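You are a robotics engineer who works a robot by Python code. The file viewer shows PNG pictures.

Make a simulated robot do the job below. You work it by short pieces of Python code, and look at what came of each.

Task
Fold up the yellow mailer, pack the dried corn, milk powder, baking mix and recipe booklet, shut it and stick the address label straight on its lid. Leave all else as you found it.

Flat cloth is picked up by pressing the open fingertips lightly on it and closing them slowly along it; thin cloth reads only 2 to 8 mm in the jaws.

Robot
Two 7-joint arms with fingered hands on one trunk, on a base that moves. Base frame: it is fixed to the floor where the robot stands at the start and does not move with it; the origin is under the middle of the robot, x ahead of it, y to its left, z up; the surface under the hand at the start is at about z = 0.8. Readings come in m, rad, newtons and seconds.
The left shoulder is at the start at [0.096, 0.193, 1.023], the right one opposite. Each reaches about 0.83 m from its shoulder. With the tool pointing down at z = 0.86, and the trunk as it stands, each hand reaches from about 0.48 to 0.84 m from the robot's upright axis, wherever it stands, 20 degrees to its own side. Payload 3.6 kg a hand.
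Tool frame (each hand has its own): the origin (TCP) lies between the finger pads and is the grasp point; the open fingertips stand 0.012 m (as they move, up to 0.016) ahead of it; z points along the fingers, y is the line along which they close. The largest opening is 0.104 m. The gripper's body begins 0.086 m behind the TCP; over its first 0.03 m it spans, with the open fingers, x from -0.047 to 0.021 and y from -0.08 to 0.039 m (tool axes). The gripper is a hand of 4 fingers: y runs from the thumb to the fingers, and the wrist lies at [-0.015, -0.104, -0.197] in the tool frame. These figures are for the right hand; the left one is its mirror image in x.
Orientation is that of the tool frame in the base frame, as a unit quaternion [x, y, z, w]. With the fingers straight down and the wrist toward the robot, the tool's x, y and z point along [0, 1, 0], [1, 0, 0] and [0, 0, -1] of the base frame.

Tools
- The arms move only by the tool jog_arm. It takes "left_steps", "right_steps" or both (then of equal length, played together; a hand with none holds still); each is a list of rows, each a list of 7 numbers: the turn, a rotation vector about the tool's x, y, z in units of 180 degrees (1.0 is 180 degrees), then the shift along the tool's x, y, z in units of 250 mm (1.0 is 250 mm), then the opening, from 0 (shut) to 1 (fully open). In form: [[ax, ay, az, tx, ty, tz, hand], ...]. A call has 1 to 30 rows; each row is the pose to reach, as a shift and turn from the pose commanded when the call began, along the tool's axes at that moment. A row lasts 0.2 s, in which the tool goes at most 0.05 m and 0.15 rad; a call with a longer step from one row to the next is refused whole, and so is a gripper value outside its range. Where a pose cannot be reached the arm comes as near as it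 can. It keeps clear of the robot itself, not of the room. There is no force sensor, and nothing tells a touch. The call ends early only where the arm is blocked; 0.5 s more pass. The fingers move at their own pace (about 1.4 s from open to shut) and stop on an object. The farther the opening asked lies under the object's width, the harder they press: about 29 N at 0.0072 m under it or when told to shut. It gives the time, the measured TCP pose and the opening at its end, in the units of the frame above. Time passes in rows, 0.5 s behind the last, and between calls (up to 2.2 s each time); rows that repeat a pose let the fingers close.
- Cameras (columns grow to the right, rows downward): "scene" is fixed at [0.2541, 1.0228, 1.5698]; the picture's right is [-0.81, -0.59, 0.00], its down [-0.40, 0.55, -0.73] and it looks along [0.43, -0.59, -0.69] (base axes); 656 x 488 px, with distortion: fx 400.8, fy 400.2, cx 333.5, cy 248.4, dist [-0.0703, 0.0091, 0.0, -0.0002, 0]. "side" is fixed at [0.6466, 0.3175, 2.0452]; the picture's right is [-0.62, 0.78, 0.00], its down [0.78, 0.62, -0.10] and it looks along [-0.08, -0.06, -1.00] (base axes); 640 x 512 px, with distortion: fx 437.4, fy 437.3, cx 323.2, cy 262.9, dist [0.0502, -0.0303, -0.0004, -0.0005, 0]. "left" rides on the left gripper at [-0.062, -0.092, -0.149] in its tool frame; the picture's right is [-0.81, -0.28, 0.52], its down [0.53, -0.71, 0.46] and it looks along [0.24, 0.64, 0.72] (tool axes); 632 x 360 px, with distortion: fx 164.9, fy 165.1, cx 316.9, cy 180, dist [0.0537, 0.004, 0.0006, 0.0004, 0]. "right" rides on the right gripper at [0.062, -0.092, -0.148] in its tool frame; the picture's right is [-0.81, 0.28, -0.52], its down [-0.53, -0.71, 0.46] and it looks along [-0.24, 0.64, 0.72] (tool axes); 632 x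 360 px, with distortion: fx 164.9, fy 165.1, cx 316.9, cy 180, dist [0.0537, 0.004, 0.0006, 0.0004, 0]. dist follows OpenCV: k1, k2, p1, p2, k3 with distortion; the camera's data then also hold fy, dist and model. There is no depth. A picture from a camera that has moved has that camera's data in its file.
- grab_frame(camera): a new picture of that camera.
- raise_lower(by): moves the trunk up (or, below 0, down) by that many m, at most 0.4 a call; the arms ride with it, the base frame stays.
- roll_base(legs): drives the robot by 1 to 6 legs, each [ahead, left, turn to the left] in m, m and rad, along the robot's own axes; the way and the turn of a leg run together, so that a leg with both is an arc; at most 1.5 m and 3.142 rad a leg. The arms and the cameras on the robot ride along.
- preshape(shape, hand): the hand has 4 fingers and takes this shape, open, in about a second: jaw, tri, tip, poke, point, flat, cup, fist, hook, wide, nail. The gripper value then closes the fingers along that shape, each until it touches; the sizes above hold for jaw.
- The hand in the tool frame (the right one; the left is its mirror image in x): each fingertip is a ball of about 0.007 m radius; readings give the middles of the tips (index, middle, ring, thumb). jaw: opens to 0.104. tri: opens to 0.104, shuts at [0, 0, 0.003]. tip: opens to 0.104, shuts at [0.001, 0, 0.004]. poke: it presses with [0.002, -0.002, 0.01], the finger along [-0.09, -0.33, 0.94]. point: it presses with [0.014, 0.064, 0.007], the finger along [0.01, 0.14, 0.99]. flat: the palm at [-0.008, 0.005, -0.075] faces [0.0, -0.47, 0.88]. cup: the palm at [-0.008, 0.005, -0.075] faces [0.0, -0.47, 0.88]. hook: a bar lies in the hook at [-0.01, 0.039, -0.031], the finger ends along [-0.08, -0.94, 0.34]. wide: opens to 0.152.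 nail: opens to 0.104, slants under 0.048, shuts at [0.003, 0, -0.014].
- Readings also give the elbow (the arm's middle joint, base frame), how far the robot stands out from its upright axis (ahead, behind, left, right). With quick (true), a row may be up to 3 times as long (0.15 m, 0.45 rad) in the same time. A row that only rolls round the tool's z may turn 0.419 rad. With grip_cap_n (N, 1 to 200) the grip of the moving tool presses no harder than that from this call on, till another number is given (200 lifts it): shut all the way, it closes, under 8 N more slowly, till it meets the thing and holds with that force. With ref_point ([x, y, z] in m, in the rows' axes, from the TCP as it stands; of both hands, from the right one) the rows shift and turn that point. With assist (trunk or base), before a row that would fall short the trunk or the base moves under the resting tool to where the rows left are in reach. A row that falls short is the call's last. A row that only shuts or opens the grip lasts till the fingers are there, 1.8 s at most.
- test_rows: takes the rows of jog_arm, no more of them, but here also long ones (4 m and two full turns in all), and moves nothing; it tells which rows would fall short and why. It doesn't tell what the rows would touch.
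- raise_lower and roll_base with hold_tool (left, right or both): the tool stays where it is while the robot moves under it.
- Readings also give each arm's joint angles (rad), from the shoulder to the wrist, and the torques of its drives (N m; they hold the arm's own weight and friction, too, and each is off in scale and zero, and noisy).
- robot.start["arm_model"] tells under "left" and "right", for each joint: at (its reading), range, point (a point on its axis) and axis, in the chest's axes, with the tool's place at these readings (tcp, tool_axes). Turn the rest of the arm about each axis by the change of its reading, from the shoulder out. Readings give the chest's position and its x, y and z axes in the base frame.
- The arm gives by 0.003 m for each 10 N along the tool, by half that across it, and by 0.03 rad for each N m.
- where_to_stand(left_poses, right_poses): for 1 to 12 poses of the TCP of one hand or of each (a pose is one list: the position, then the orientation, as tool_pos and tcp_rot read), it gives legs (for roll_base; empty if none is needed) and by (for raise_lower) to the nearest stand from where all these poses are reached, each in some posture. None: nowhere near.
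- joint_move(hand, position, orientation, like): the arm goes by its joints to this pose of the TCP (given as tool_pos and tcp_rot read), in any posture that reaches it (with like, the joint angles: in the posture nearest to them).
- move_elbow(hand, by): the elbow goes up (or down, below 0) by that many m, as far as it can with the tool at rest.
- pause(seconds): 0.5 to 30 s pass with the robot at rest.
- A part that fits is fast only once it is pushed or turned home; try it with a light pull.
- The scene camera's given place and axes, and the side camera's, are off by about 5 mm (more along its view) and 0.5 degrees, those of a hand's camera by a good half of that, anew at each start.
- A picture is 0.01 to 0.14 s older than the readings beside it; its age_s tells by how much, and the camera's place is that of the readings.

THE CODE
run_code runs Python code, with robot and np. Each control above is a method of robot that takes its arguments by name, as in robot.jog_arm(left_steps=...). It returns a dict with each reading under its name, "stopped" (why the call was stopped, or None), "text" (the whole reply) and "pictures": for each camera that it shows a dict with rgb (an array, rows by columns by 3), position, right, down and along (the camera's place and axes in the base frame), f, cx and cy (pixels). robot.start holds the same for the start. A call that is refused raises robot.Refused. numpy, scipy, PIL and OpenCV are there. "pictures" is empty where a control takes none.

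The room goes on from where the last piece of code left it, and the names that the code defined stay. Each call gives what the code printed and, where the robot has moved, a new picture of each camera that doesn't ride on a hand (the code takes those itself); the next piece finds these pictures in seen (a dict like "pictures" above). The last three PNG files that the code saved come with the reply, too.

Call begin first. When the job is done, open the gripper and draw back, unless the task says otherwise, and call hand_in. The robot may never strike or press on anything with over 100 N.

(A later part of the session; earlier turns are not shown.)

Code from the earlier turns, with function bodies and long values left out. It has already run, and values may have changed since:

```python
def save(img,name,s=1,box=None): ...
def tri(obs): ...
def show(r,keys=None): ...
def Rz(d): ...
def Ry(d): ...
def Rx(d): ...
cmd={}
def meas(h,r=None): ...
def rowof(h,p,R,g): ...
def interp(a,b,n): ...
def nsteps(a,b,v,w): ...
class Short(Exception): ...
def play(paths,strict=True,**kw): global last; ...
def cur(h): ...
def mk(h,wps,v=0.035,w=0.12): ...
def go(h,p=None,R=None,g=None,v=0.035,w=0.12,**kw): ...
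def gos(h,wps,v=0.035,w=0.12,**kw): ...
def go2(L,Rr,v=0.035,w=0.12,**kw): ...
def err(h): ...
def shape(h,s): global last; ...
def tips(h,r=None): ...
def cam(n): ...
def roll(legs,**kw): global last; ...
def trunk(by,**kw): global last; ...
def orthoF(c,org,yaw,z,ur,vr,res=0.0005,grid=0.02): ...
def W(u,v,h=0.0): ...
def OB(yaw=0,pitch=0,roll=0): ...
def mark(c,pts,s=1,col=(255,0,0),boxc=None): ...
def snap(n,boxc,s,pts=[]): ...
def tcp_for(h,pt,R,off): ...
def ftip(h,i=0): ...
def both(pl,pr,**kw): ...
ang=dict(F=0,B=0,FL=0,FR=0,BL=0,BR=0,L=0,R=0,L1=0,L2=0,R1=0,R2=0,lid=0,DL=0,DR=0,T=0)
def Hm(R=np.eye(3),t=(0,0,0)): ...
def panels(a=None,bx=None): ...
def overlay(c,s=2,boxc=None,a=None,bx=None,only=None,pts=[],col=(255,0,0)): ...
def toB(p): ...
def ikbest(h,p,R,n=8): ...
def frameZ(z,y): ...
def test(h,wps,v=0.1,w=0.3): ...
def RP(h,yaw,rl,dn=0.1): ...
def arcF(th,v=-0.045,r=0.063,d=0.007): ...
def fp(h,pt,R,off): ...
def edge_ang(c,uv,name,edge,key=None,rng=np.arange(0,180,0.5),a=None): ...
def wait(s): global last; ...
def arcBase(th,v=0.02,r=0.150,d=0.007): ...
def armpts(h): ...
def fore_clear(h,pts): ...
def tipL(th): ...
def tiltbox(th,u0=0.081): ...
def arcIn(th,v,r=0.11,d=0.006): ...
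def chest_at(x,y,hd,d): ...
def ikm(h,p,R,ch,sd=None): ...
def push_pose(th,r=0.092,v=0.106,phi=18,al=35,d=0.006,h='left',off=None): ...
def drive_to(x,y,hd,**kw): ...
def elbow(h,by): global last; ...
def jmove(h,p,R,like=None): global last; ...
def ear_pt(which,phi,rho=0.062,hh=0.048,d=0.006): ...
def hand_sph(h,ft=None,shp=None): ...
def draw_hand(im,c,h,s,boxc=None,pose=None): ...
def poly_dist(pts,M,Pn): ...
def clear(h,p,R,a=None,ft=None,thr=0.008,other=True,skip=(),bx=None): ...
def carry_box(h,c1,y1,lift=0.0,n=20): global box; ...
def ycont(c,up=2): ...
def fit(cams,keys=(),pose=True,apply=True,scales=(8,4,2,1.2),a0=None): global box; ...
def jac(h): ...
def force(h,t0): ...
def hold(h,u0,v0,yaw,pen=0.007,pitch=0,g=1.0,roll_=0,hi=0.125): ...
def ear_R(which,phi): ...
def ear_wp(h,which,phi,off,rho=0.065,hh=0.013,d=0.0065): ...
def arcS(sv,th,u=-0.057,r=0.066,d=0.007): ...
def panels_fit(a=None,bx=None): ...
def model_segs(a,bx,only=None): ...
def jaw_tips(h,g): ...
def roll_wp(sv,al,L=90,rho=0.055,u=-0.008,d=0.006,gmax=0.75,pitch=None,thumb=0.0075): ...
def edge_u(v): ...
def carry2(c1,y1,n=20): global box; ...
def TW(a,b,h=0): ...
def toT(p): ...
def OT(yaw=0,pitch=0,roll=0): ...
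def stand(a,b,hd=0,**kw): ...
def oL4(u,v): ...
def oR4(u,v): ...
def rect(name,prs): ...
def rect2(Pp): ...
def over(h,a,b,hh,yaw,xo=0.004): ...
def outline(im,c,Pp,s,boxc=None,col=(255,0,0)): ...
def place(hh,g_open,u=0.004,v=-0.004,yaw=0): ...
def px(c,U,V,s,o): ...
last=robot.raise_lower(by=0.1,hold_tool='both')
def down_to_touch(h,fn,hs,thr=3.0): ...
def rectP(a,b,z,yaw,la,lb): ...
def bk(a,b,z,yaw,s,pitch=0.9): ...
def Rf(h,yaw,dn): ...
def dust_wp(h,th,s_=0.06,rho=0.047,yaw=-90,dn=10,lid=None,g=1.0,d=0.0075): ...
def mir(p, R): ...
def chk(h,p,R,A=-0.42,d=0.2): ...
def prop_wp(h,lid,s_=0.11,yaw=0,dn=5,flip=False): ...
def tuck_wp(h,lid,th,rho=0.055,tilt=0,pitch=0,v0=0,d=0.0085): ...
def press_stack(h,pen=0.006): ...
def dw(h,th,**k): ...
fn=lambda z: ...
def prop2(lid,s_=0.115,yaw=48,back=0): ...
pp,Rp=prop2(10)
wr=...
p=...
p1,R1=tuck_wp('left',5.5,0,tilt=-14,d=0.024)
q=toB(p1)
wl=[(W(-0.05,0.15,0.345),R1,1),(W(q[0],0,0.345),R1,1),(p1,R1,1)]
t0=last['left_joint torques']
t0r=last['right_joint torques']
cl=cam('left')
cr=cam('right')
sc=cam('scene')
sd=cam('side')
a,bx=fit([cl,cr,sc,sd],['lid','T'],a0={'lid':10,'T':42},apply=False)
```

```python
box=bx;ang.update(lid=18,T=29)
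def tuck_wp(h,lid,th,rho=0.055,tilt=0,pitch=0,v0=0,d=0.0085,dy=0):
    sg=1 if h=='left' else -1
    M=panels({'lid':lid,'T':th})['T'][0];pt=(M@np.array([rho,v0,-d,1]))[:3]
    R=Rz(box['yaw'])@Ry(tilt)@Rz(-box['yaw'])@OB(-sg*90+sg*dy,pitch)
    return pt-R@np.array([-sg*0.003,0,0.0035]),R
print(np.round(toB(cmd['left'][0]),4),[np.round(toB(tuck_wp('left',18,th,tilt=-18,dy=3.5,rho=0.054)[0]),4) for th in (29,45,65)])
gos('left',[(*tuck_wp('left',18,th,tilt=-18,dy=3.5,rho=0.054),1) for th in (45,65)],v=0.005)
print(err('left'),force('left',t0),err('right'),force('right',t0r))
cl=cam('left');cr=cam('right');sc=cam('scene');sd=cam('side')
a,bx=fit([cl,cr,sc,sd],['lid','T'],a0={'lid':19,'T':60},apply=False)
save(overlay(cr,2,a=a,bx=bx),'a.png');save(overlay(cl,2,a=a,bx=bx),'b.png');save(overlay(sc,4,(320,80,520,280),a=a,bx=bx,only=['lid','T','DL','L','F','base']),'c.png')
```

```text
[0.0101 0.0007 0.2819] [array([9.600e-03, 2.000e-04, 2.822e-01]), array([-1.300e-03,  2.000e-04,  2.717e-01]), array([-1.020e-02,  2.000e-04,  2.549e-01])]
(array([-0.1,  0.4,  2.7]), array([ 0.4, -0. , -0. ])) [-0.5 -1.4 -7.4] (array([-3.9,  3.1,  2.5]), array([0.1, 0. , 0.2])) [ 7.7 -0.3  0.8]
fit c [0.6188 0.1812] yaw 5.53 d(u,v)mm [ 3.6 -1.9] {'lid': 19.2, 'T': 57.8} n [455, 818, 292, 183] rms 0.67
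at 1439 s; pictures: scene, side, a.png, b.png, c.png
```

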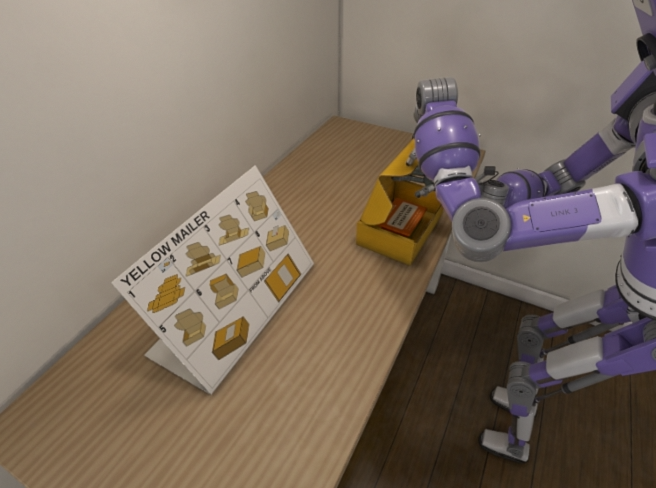

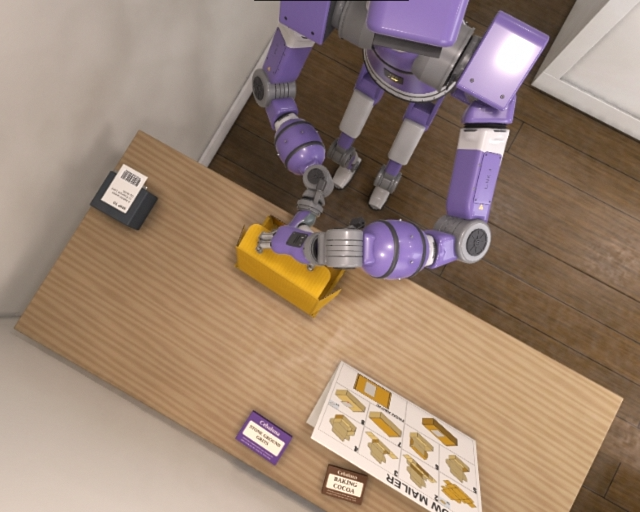

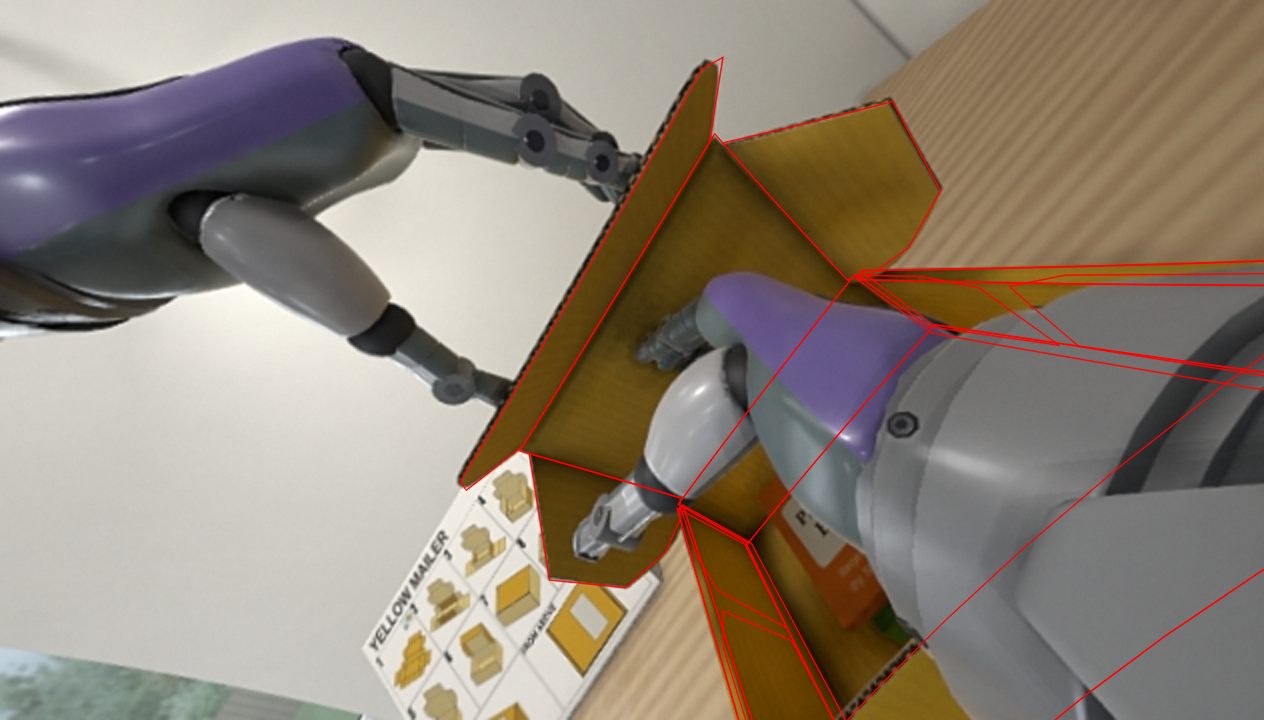

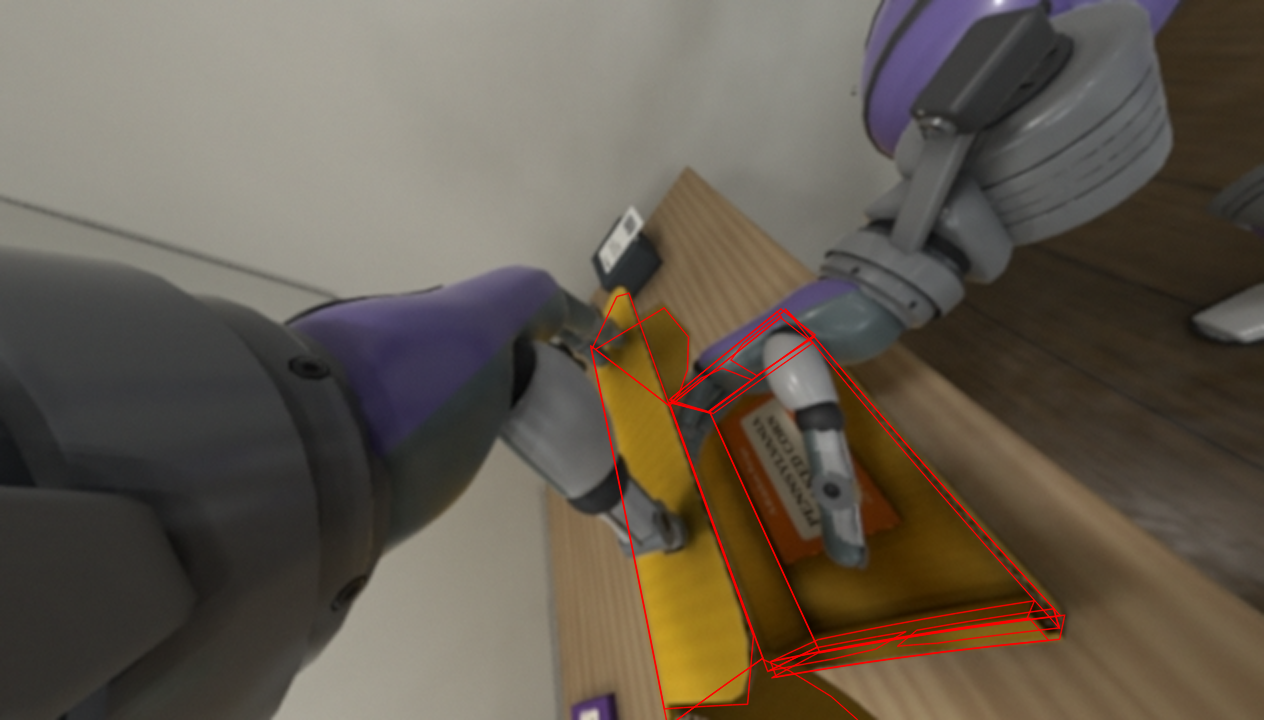

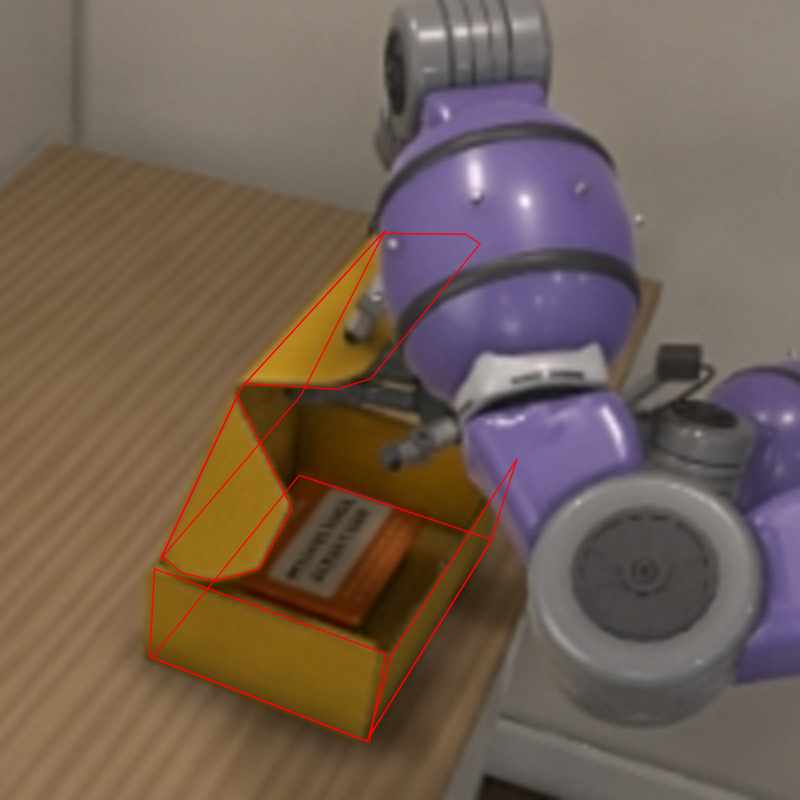

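```python
box=bx;ang.update(lid=19,T=58)
print(clear('right',*meas('right'),a={'T':90},thr=0.012,other=False))
gos('left',[(*tuck_wp('left',19,th,tilt=-20,dy=3.3,rho=0.055),1) for th in (80,96)],v=0.005);wait(2)
print(err('left'),force('left',t0),err('right'),force('right',t0r))
cl=cam('left');cr=cam('right');sc=cam('scene');sd=cam('side')
a,bx=fit([cl,cr,sc,sd],['lid','T'],a0={'lid':19,'T':88},apply=False)
save(overlay(cr,2,a=a,bx=bx),'a.png')
gos('left',[(*tuck_wp('left',19,th,tilt=-20,dy=3.3,rho=0.055),1) for th in (75,45)],v=0.008)
p,R=cmd['left'];go('left',p+[0,0,0.04],v=0.02)
cl=cam('left');cr=cam('right');sc=cam('scene');sd=cam('side')
a,bx=fit([cl,cr,sc,sd],['lid','T'],a0={'lid':12,'T':62},apply=False)
save(overlay(cr,2,a=a,bx=bx),'b.png');save(overlay(sc,4,(320,80,520,280),a=a,bx=bx,only=['lid','T','DL','L','F','base']),'c.png')
```

```text
['lid-tip0 7', 'T-knuckle 7']
(array([-0.4,  0.3,  2.6]), array([-0.5, -0.3, -0.2])) [ 0.8  0.8 -7.6] (array([-0.5,  1.8,  2.3]), array([0.1, 0. , 0. ])) [ 1.7  0.9 -0.8]
fit c [0.6189 0.1803] yaw 5.43 d(u,v)mm [ 0.  -0.8] {'lid': 18.2, 'T': 93.6} n [539, 718, 257, 184] rms 0.74
fit c [0.6189 0.1807] yaw 5.44 d(u,v)mm [ 0.  -0.5] {'lid': 8.4, 'T': 70.6} n [505, 665, 314, 199] rms 0.68
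at 1449 s; pictures: scene, side, a.png, b.png, c.png
```

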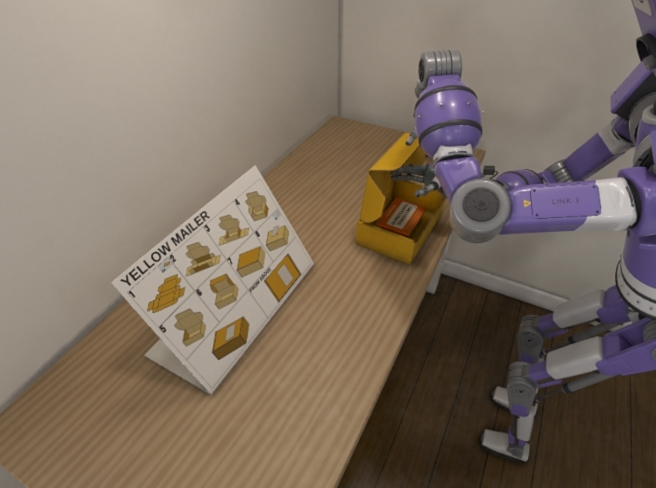

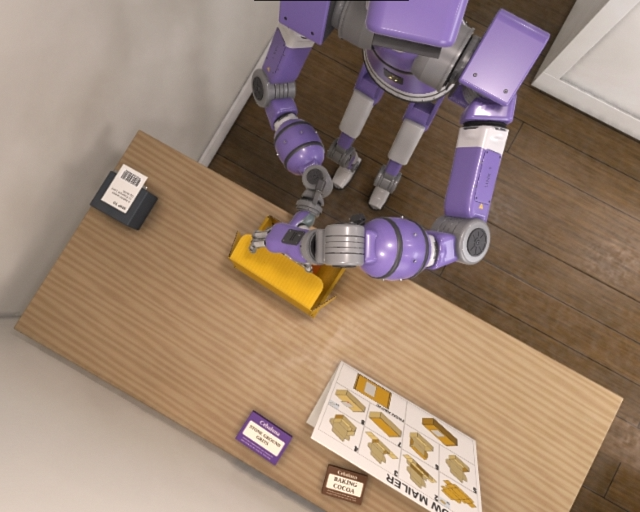

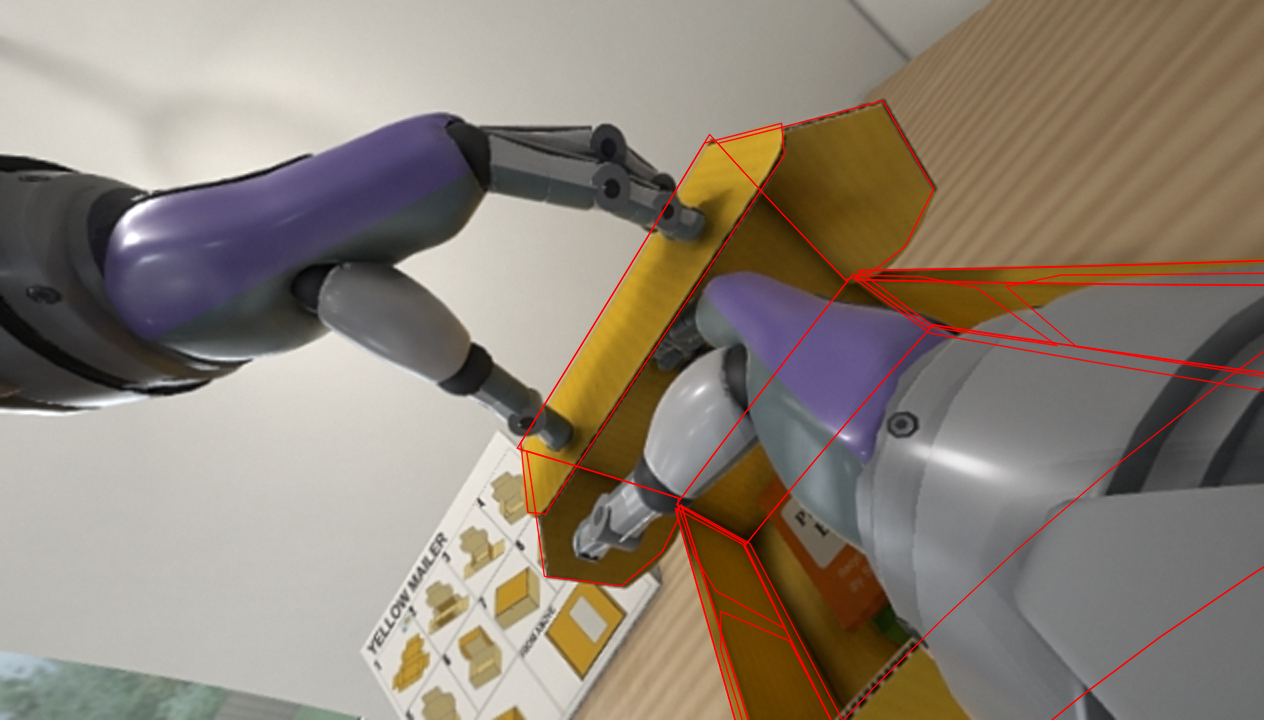

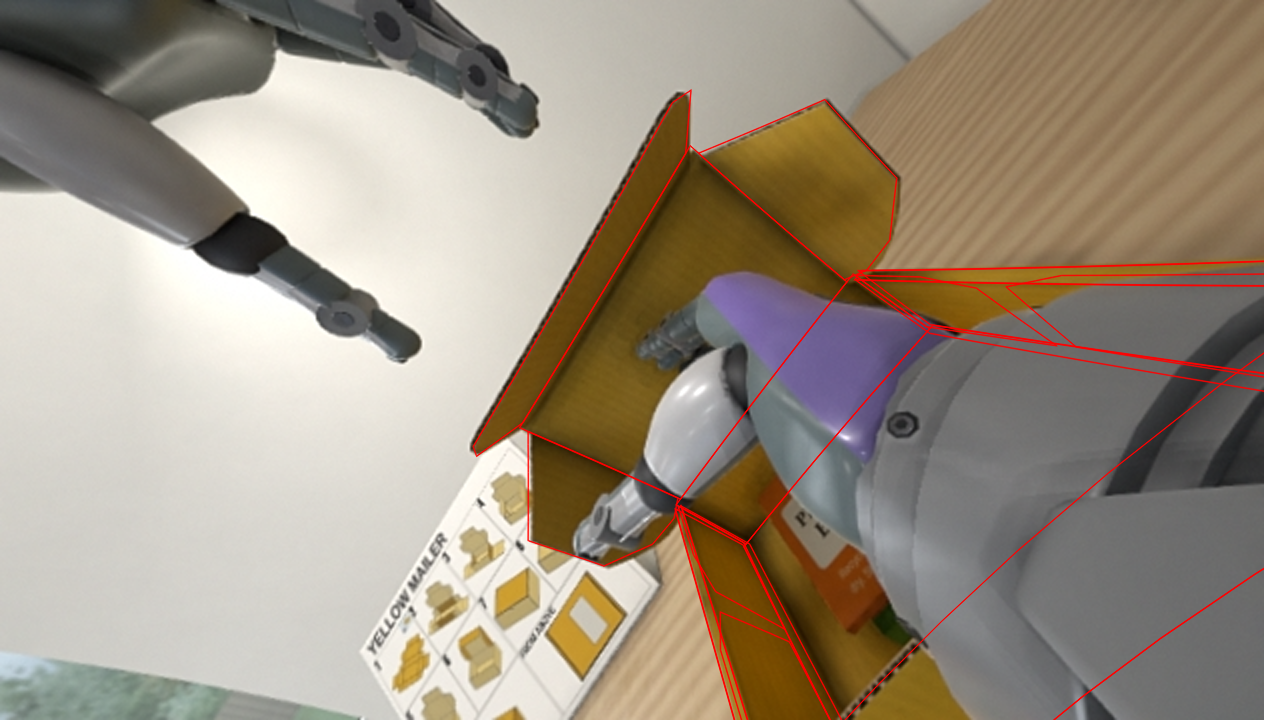

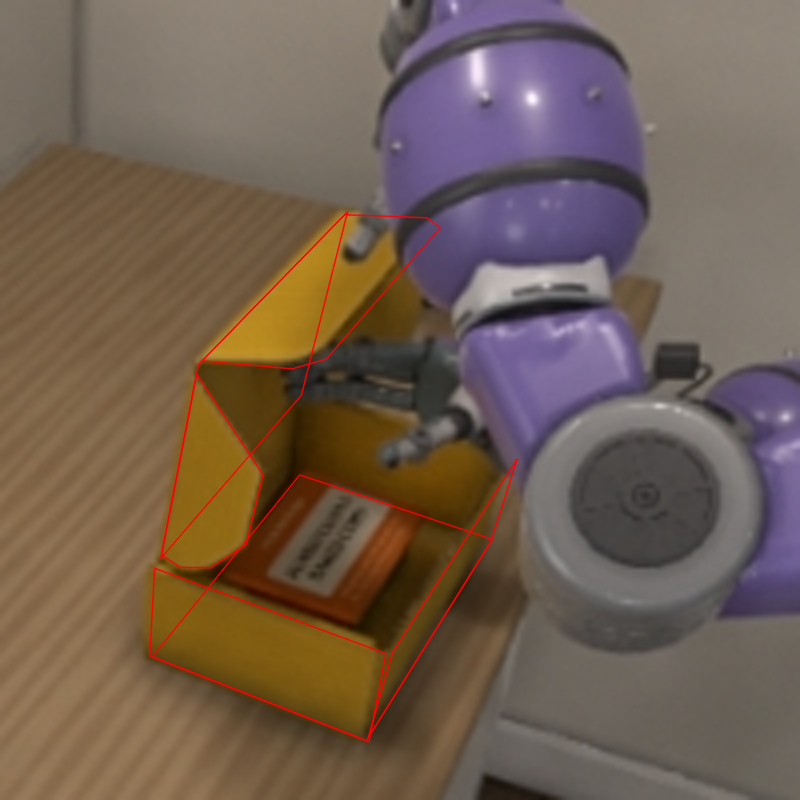

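```python
box=bx;ang.update(lid=8.4,T=70)
def dq(h,th,lid,s_=0.123,rho=0.037,yaw=-88,dn=20,d=0.008):
    sg=1 if h=='left' else -1;n='DL' if sg>0 else 'DR'
    M=panels({n:th,'lid':lid})[n][0];pt=(M@np.array([s_,sg*rho,-d,1]))[:3];R=Rf(h,yaw,dn)
    return pt-R@np.array([-sg*0.006,0.0585,0.004]),R
for th,l in [(55,8),(97,9),(97,30),(97,45),(97,58)]:
    p,R=dq('left',th,l);print(th,l,np.round(toB(p),3),chk('left',p,R,A=-0.44)[:2],clear('left',p,R,a={'DL':th,'lid':l},other=False))
gos('right',[(W(-0.05,0.02,0.19),Rf('right',-58,-3),1),(W(-0.09,-0.04,0.19),Rf('right',-65,-3),1),(W(-0.10,-0.18,0.19),Rf('right',-80,10),1)],v=0.025)
pl,Rl=dq('left',50,8);pr,Rr=dq('right',50,8)
wl=[(W(-0.04,0.16,0.33),OB(-88,25),1),(W(-0.03,0.21,0.24),Rl,1),(pl+Rz(box['yaw'])@[0,0.03,0],Rl,1)]
for x in mk('left',wl,0.03,0.15):
    c=clear('left',x[0],x[1],thr=0.008)
    if c:print(np.round(toB(x[0]),3),c)
test('left',wl)
```

```text
55 8 [-0.013  0.147  0.196] (0.92, array([ 0.75,  0.7 , -0.18,  1.6 ,  1.68, -0.87,  0.41])) ['DL-tip0 2']
97 9 [-0.027  0.122  0.194] (0.82, array([ 0.91,  0.99, -0.68,  1.7 ,  2.03, -0.47,  0.34])) ['DL-tip0 3']
97 30 [-0.066  0.122  0.168] (0.72, array([ 0.75,  1.05, -0.65,  1.8 ,  2.12, -0.38,  0.22])) ['DL-tip0 3']
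97 45 [-0.086  0.122  0.141] (0.7, array([ 1.5 ,  1.21, -1.75,  1.81,  0.71,  0.3 ,  1.81])) ['DL-tip0 3']
97 58 [-0.098  0.122  0.114] (0.73, array([ 1.33,  1.2 , -1.62,  1.78,  0.69,  0.32,  1.77])) ['L-tip2 5', 'L1-tip2 5', 'DL-tip0 3']
9 every row is in reach
left fingertips at the last pose, as now bent (base frame): [[0.649, 0.361, 1.006], [0.65, 0.366, 0.99], [0.648, 0.375, 0.975], [0.532, 0.349, 1.002]]
at 1454 s; pictures: scene, side
```

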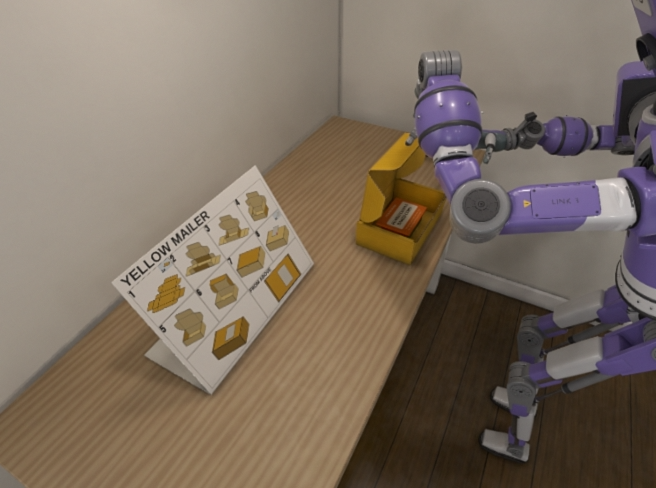

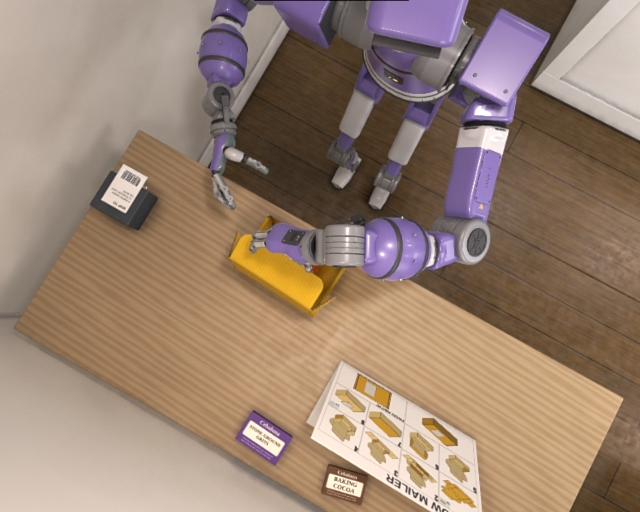

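```python
gos('left',wl,v=0.03)
go('right',pr+Rz(box['yaw'])@[0,-0.03,0],Rr,v=0.025)
go2((pl,Rl),(pr,Rr),v=0.012);print(err('left'),err('right'))
cams=lambda:[cam(n) for n in ('left','right','scene','side')]
C=cams();cl,cr,sc,sd=C
fit(C,['lid','DL','DR','T'])
t0l=last['left_joint torques'];t0r=last['right_joint torques']
def both(wps,v=0.005,w=0.1):
    paths={'left':[],'right':[]};a={h:cur(h) for h in paths}
    for wp in wps:
        b={h:(wp[h][0],wp[h][1],wp[h][2] if len(wp[h])>2 else a[h][2]) for h in paths};n=max(nsteps(a[h],b[h],v,w) for h in paths)
        for h in paths: paths[h]+=interp(a[h],b[h],n)
        a=b
    return play(paths)
both([{h:dq(h,th,9) for h in ('left','right')} for th in (65,80,96)])
print(err('left'),force('left',t0l),err('right'),force('right',t0r),toB(tips('left'))[0],toB(tips('right'))[0])
C=cams();cl,cr,sc,sd=C
a,bx=fit(C,['lid','DL','DR'],a0={'DL':90,'DR':90},apply=False)
save(overlay(cl,3,(200,60,480,330),a=a,bx=bx),'a.png');save(overlay(cr,3,(152,60,432,330),a=a,bx=bx),'b.png');save(overlay(sd,5,(190,190,390,350),a=a,bx=bx,only=['lid','DL','T','DR','base']),'c.png')
```

```text
(array([ 0.1, -0.3, -1.5]), array([-0.2,  0.1, -0.3])) (array([-0.8,  1.3,  1.4]), array([0. , 0.2, 0.1]))
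fit c [0.6239 0.1824] yaw 5.78 d(u,v)mm [5.2 1.3] {'lid': 10.3, 'DL': 67.1, 'DR': 70.6, 'T': 64.9} n [492, 488, 233, 221] rms 0.64
(array([0. , 1.5, 1.3]), array([-0.2,  0.1,  0.2])) [ 2.8 -4.3 -1.3] (array([-0.7,  0.1,  2.6]), array([ 0.,  0., -0.])) [ 0.8  4.1 -0.5] [0.03229404 0.12304676 0.19942911] [ 0.0321287  -0.12046351  0.2024457 ]
fit c [0.6196 0.1839] yaw 5.67 d(u,v)mm [-4.1  1.9] {'lid': 9.3, 'DL': 75.3, 'DR': 75.4} n [496, 524, 277, 219] rms 0.69
at 1467 s; pictures: scene, side, a.png, b.png, c.png
```

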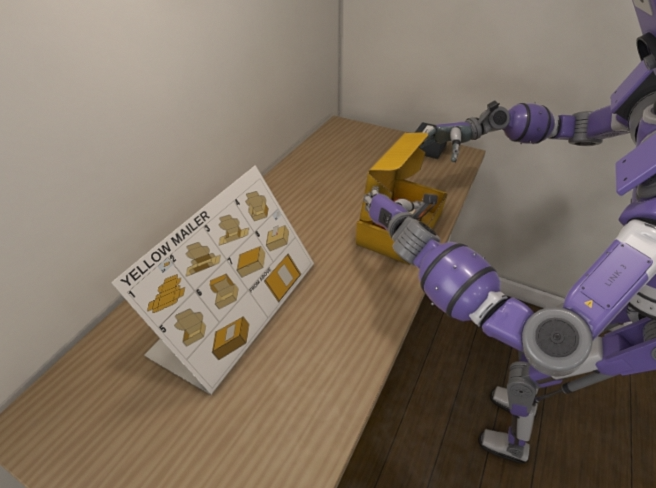

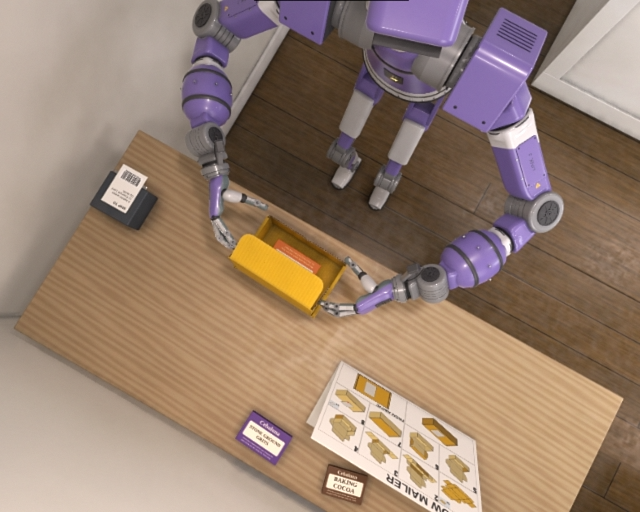

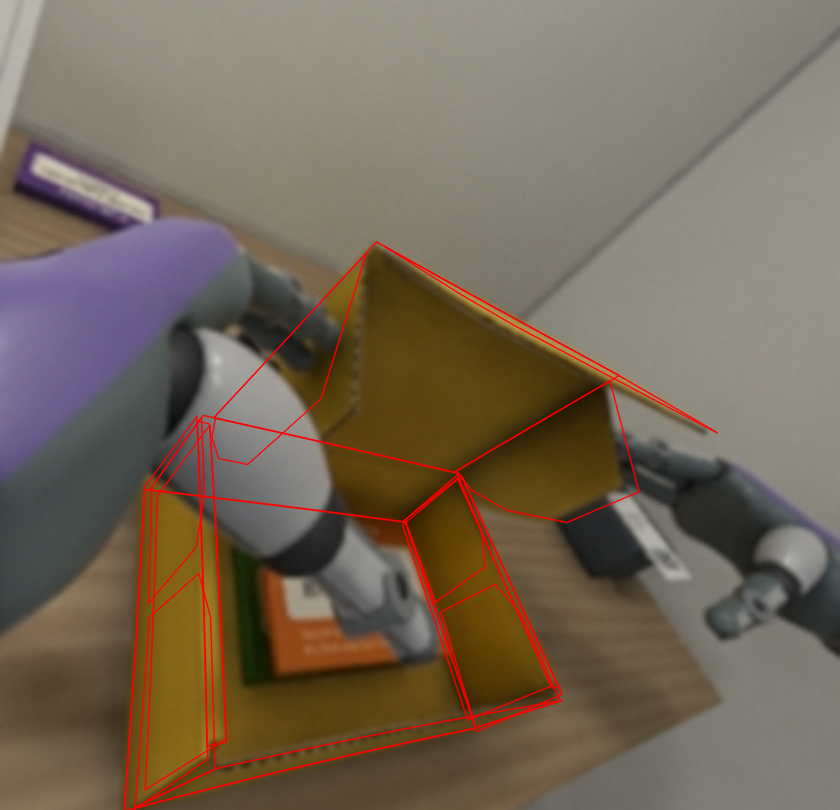

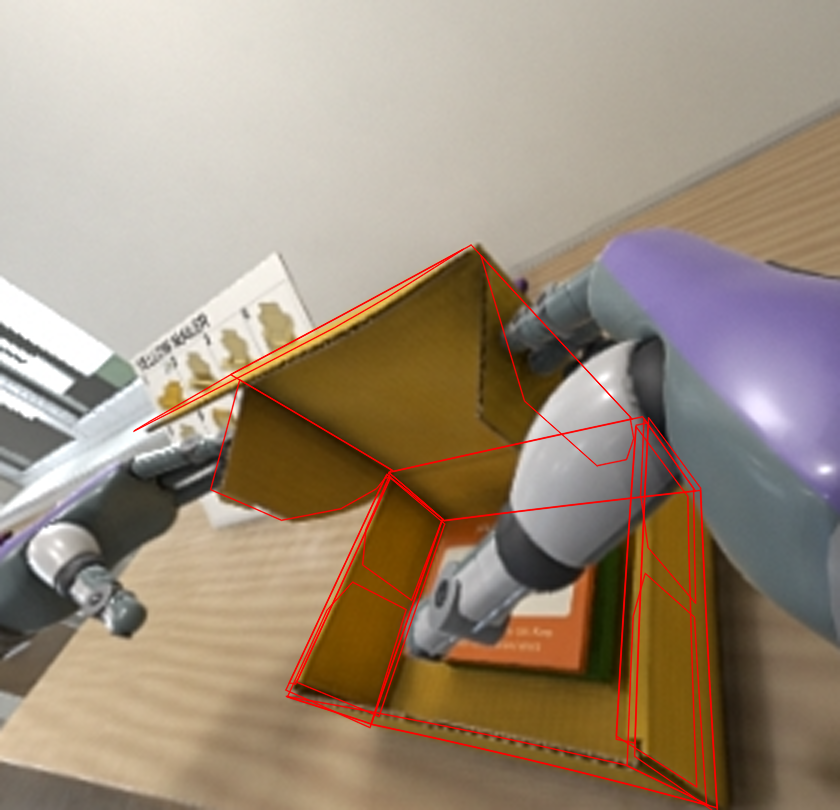

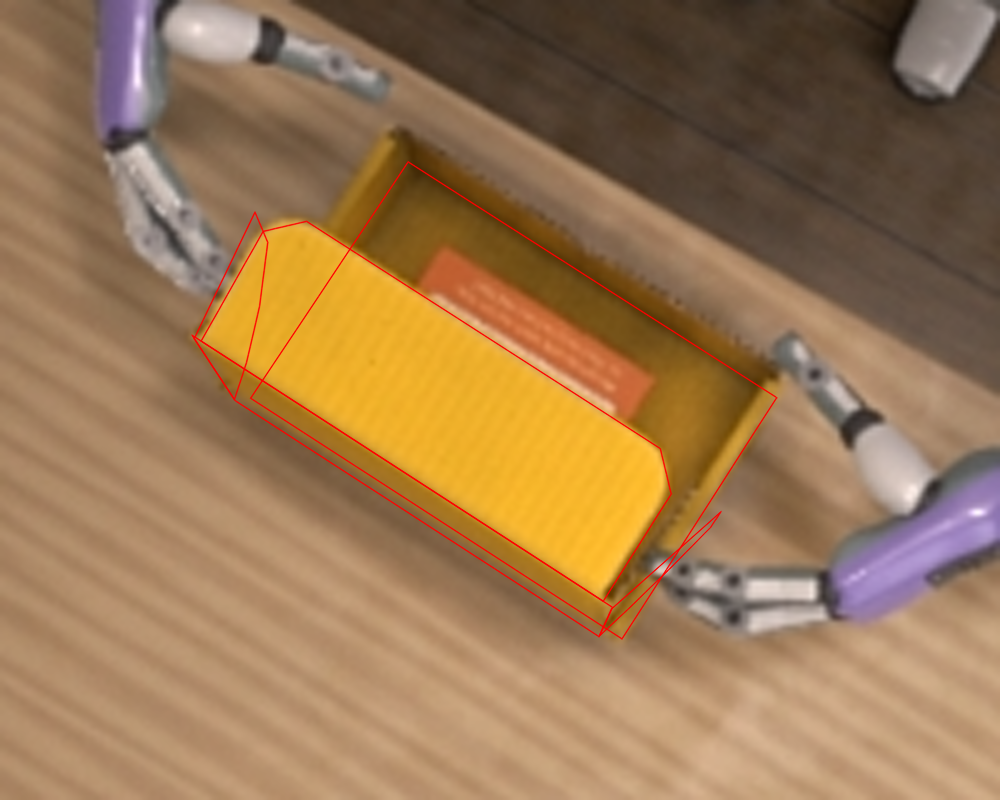

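```python
oL=(200,60);oR=(152,60)
def T2(a,b):
    p,e=tri([px(cl,*a,3,oL),px(cr,*b,3,oR)]);return np.round(toB(p),4),e
tl,e1=T2((357,408),(218,486));tr_,e2=T2((620,487),(479,416));kl,e3=T2((376,244),(240,381));kr,e4=T2((606,385),(480,245))
print(tl,e1,tr_,e2,kl,e3,kr,e4)
print('DL',90+np.degrees(np.arcsin((kl[1]-tl[1])/0.072)),'DR',90+np.degrees(np.arcsin((tr_[1]-kr[1])/0.072)))
```

```text
[-0.0065  0.1187  0.1988] [array([ 0. , -0.1]), array([0., 0.])] [-0.0058 -0.1072  0.1958] [array([-0. ,  0.1]), array([-0. , -0.2])] [0.06   0.1148 0.234 ] [array([-1.1,  2.2]), array([-0.9, -1.3])] [ 0.0611 -0.1147  0.2313] [array([ 1.1, -1.6]), array([1.3, 2.7])]
DL 86.89495896611938 DR 95.97915679630131
at 1467 s; pictures: none, as the robot has not moved
```

```python
box={'c':np.array([0.6198,0.1843]),'yaw':5.67};ang.update(lid=9.3,DL=90,DR=94,T=66)
st={}
for h in ('left','right'):
    q=toB(cmd[h][0]+cmd[h][1]@np.array([-(1 if h=='left' else -1)*0.006,0.0585,0.004]));st[h]=q;print(h,q)
Hh=np.array([0.081+0.081*np.cos(np.radians(88)),0.081])
def swing(h,dphi,dr,dv):
    sg=1 if h=='left' else -1;q=st[h];r=np.array([q[0],q[2]])-Hh;n=np.linalg.norm(r);ph=np.arctan2(-r[0],r[1])+np.radians(dphi);n-=dr
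    pt=W(Hh[0]-n*np.sin(ph),q[1]-sg*dv,Hh[1]+n*np.cos(ph));R=Rf(h,-88,20)
    return pt-R@np.array([-sg*0.006,0.0585,0.004]),R
DV={'left':0.0045,'right':0.0025}
both([{h:swing(h,dp,dr,DV[h]) for h in DV} for dp,dr in ((0,0.001),(6,0.003),(14,0.005),(26,0.006))],v=0.006)
print(err('left'),force('left',t0l),err('right'),force('right',t0r),toB(tips('left'))[0],toB(tips('right'))[0])
C=cams();cl,cr,sc,sd=C
a,bx=fit(C,['lid','T'],a0={'DL':95,'DR':95,'lid':33},apply=False)
save(overlay(cl,3,(200,60,480,330),a=a,bx=bx),'a.png');save(overlay(cr,3,(152,60,432,330),a=a,bx=bx),'b.png');save(sc['rgb'],'c.png',6,(340,120,470,280))
```

```text
left [0.03513738 0.11690355 0.19844746]
right [ 0.03560183 -0.12127324  0.19844746]
(array([1.3, 0.3, 0.3]), array([0. , 0.1, 0.2])) [-2.8 -0.6 -1.7] (array([-0.4,  2.7,  0.3]), array([ 0.1,  0. , -0. ])) [-2.7  1.9 -2.2] [-0.01643085  0.11233506  0.16034192] [-0.00534518 -0.11764058  0.16317865]
fit c [0.6187 0.1829] yaw 6.14 d(u,v)mm [-1.2 -1.3] {'lid': 13.7, 'T': 80.6} n [400, 409, 249, 220] rms 0.69
at 1472 s; pictures: scene, side, a.png, b.png, c.png
```

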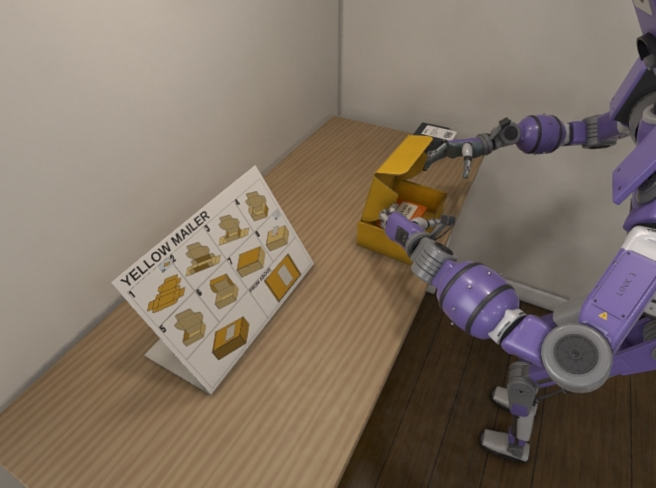

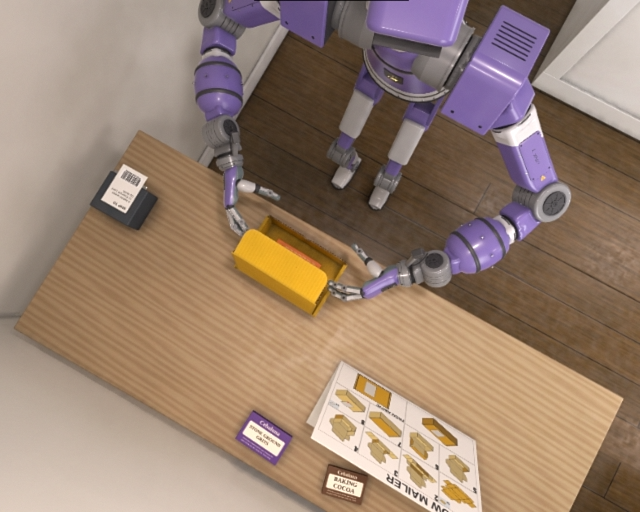

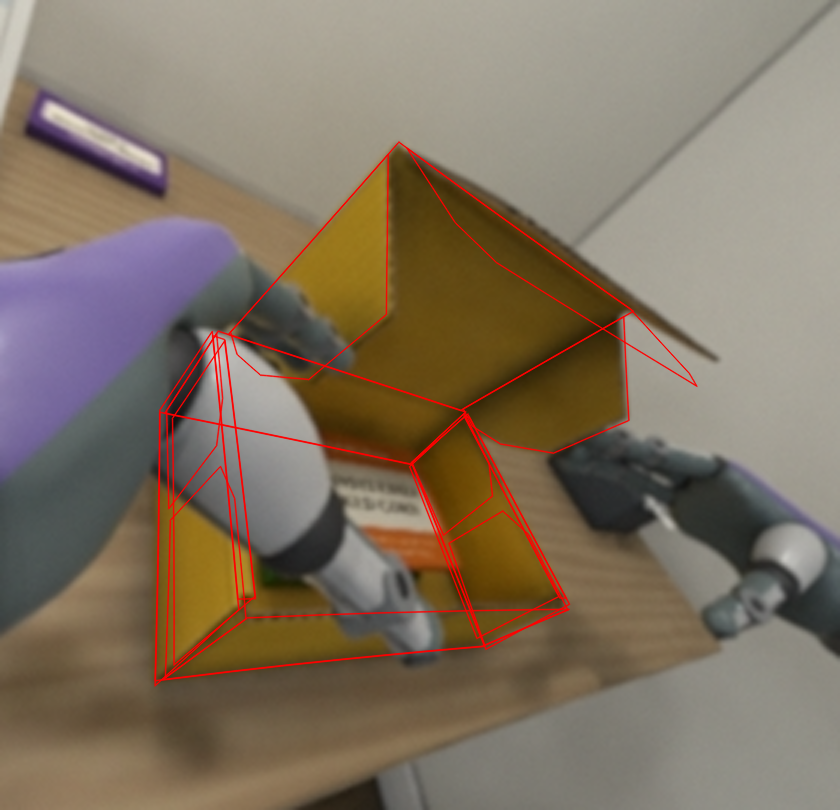

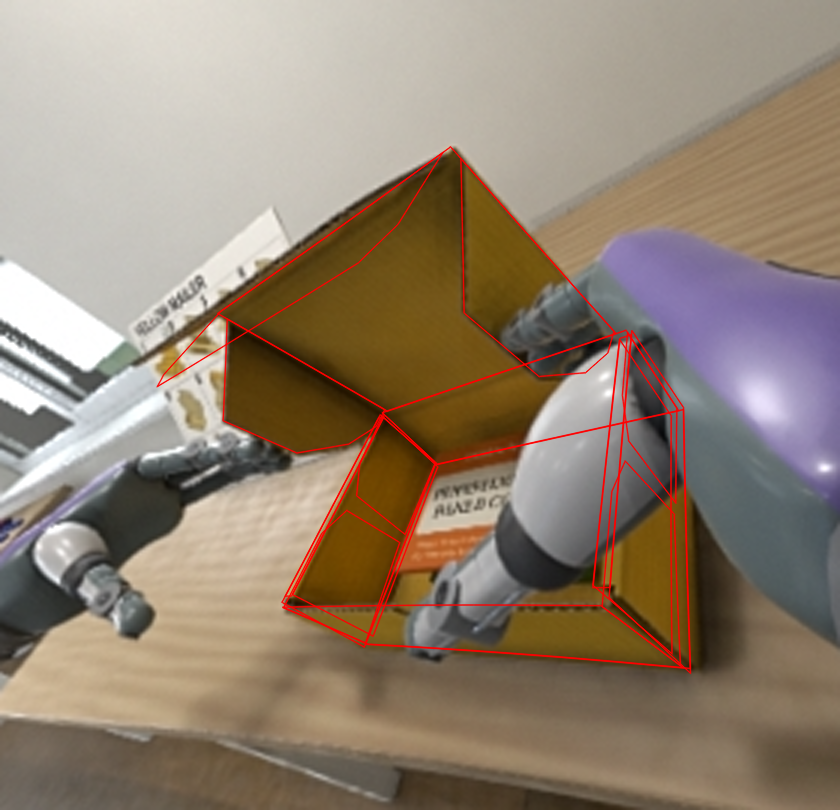

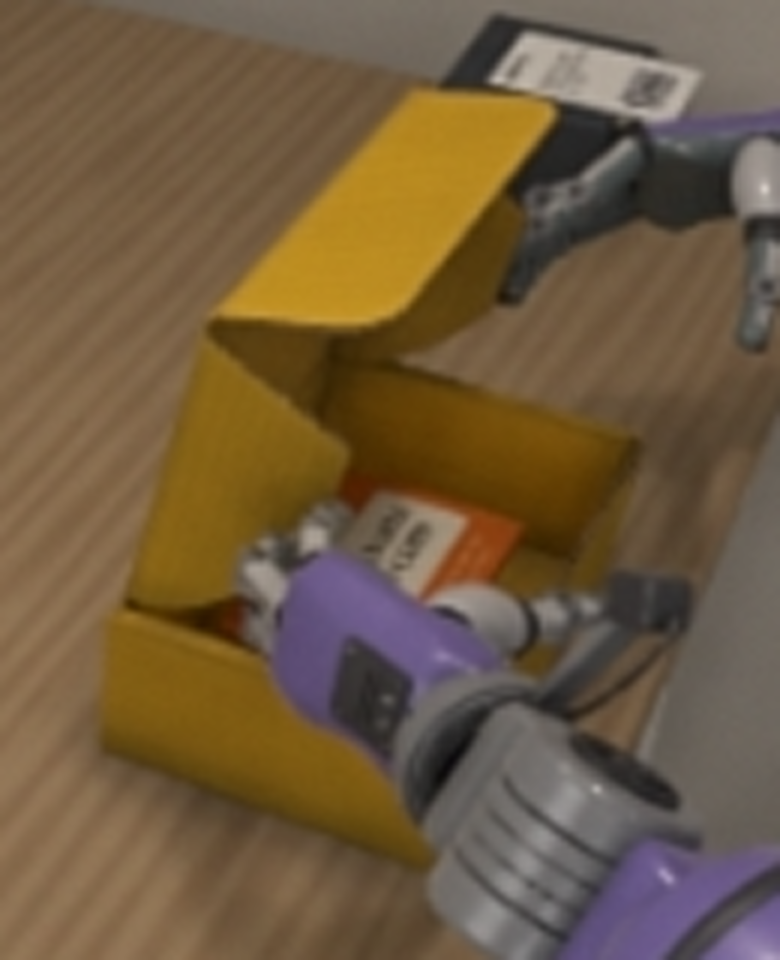

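```python
Rb=Rz(box['yaw'])
go2((cmd['left'][0]+Rb@[0,0.055,0.01],),(cmd['right'][0]+Rb@[0,-0.055,0.01],),v=0.012)
C=cams();cl,cr,sc,sd=C
a,bx=fit(C,['lid','T','DL','DR'],a0={'DL':72,'DR':74,'lid':10,'T':66},apply=False)
save(overlay(cl,3,(200,60,480,330),a=a,bx=bx),'a.png');save(overlay(cr,3,(152,60,432,330),a=a,bx=bx),'b.png');save(overlay(sd,5,(190,190,390,350),a=a,bx=bx,only=['lid','DL','T','DR','base']),'c.png')
def corner(h,lid,th=96,s_=0.108,rho=0.045,yaw=33,back=0.0,d=0.008):
    # thumb on the side flap (angle th), fingers on the lid's outer face (back = gap behind it)
    sg=1 if h=='left' else -1;n='DL' if sg>0 else 'DR';P=panels({n:th,'lid':lid})
    pt=(P[n][0]@np.array([s_,sg*rho,-d,1]))[:3];ML=P['lid'][0];es=ML[:3,0];ev=ML[:3,1];en=-ML[:3,2]
    c,s=np.cos(np.radians(yaw)),np.sin(np.radians(yaw));y=c*en-s*sg*ev;z=-s*en-c*sg*ev;R=frameZ(z,y)
    nt=(pt-ML[:3,3])@en;gap=(0.008+back+0.001*s-nt)/c;g=float(np.clip((gap-0.0135)/0.104,0,1))
    return pt-R@np.array([0,-(0.007+0.052*g),0.003]),R,g
for th,l in [(60,10),(96,10),(96,30),(96,45),(96,57)]:
    p,R,g=corner('left',l,th);print(th,l,round(g,2),np.round(toB(p),3),chk('left',p,R,A=-0.44)[:2],clear('left',p,R,a={'DL':th,'lid':l},other=False,ft=jaw_tips('left',g)))
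```

```text
fit c [0.6192 0.183 ] yaw 6.63 d(u,v)mm [-0.7 -1.2] {'lid': 7.3, 'T': 70.6, 'DL': 62.7, 'DR': 70.9} n [336, 340, 254, 221] rms 0.63
60 10 0.37 [0.058 0.133 0.186] (-0.65, array([ 1.59,  0.49, -1.6 ,  0.4 ,  0.06,  1.55,  2.61])) ['lid-tip0 2', 'DL-tip3 1']
96 10 0.49 [0.052 0.103 0.186] (-0.51, array([ 1.59,  0.48, -1.64,  0.47,  0.09,  1.46,  2.6 ])) ['lid-tip0 2', 'DL-tip3 2']
96 30 0.49 [0.018 0.103 0.168] (-0.34, array([ 1.42,  0.42, -0.9 ,  0.41, -0.56,  1.59,  2.37])) ['lid-tip0 2', 'DL-tip3 2']
96 45 0.49 [-0.002  0.103  0.149] (-0.23, array([ 1.5 ,  0.29, -1.05,  0.05,  2.7 , -1.78, -1.17])) ['lid-tip0 2', 'DL-tip3 1']
96 57 0.49 [-0.014  0.103  0.129] (-0.17, array([ 1.31,  0.4 , -0.68,  0.44,  2.4 , -1.65, -1.26])) ['lid-tip0 2', 'DL-tip3 2']
at 1476 s; pictures: scene, side, a.png, b.png, c.png
```

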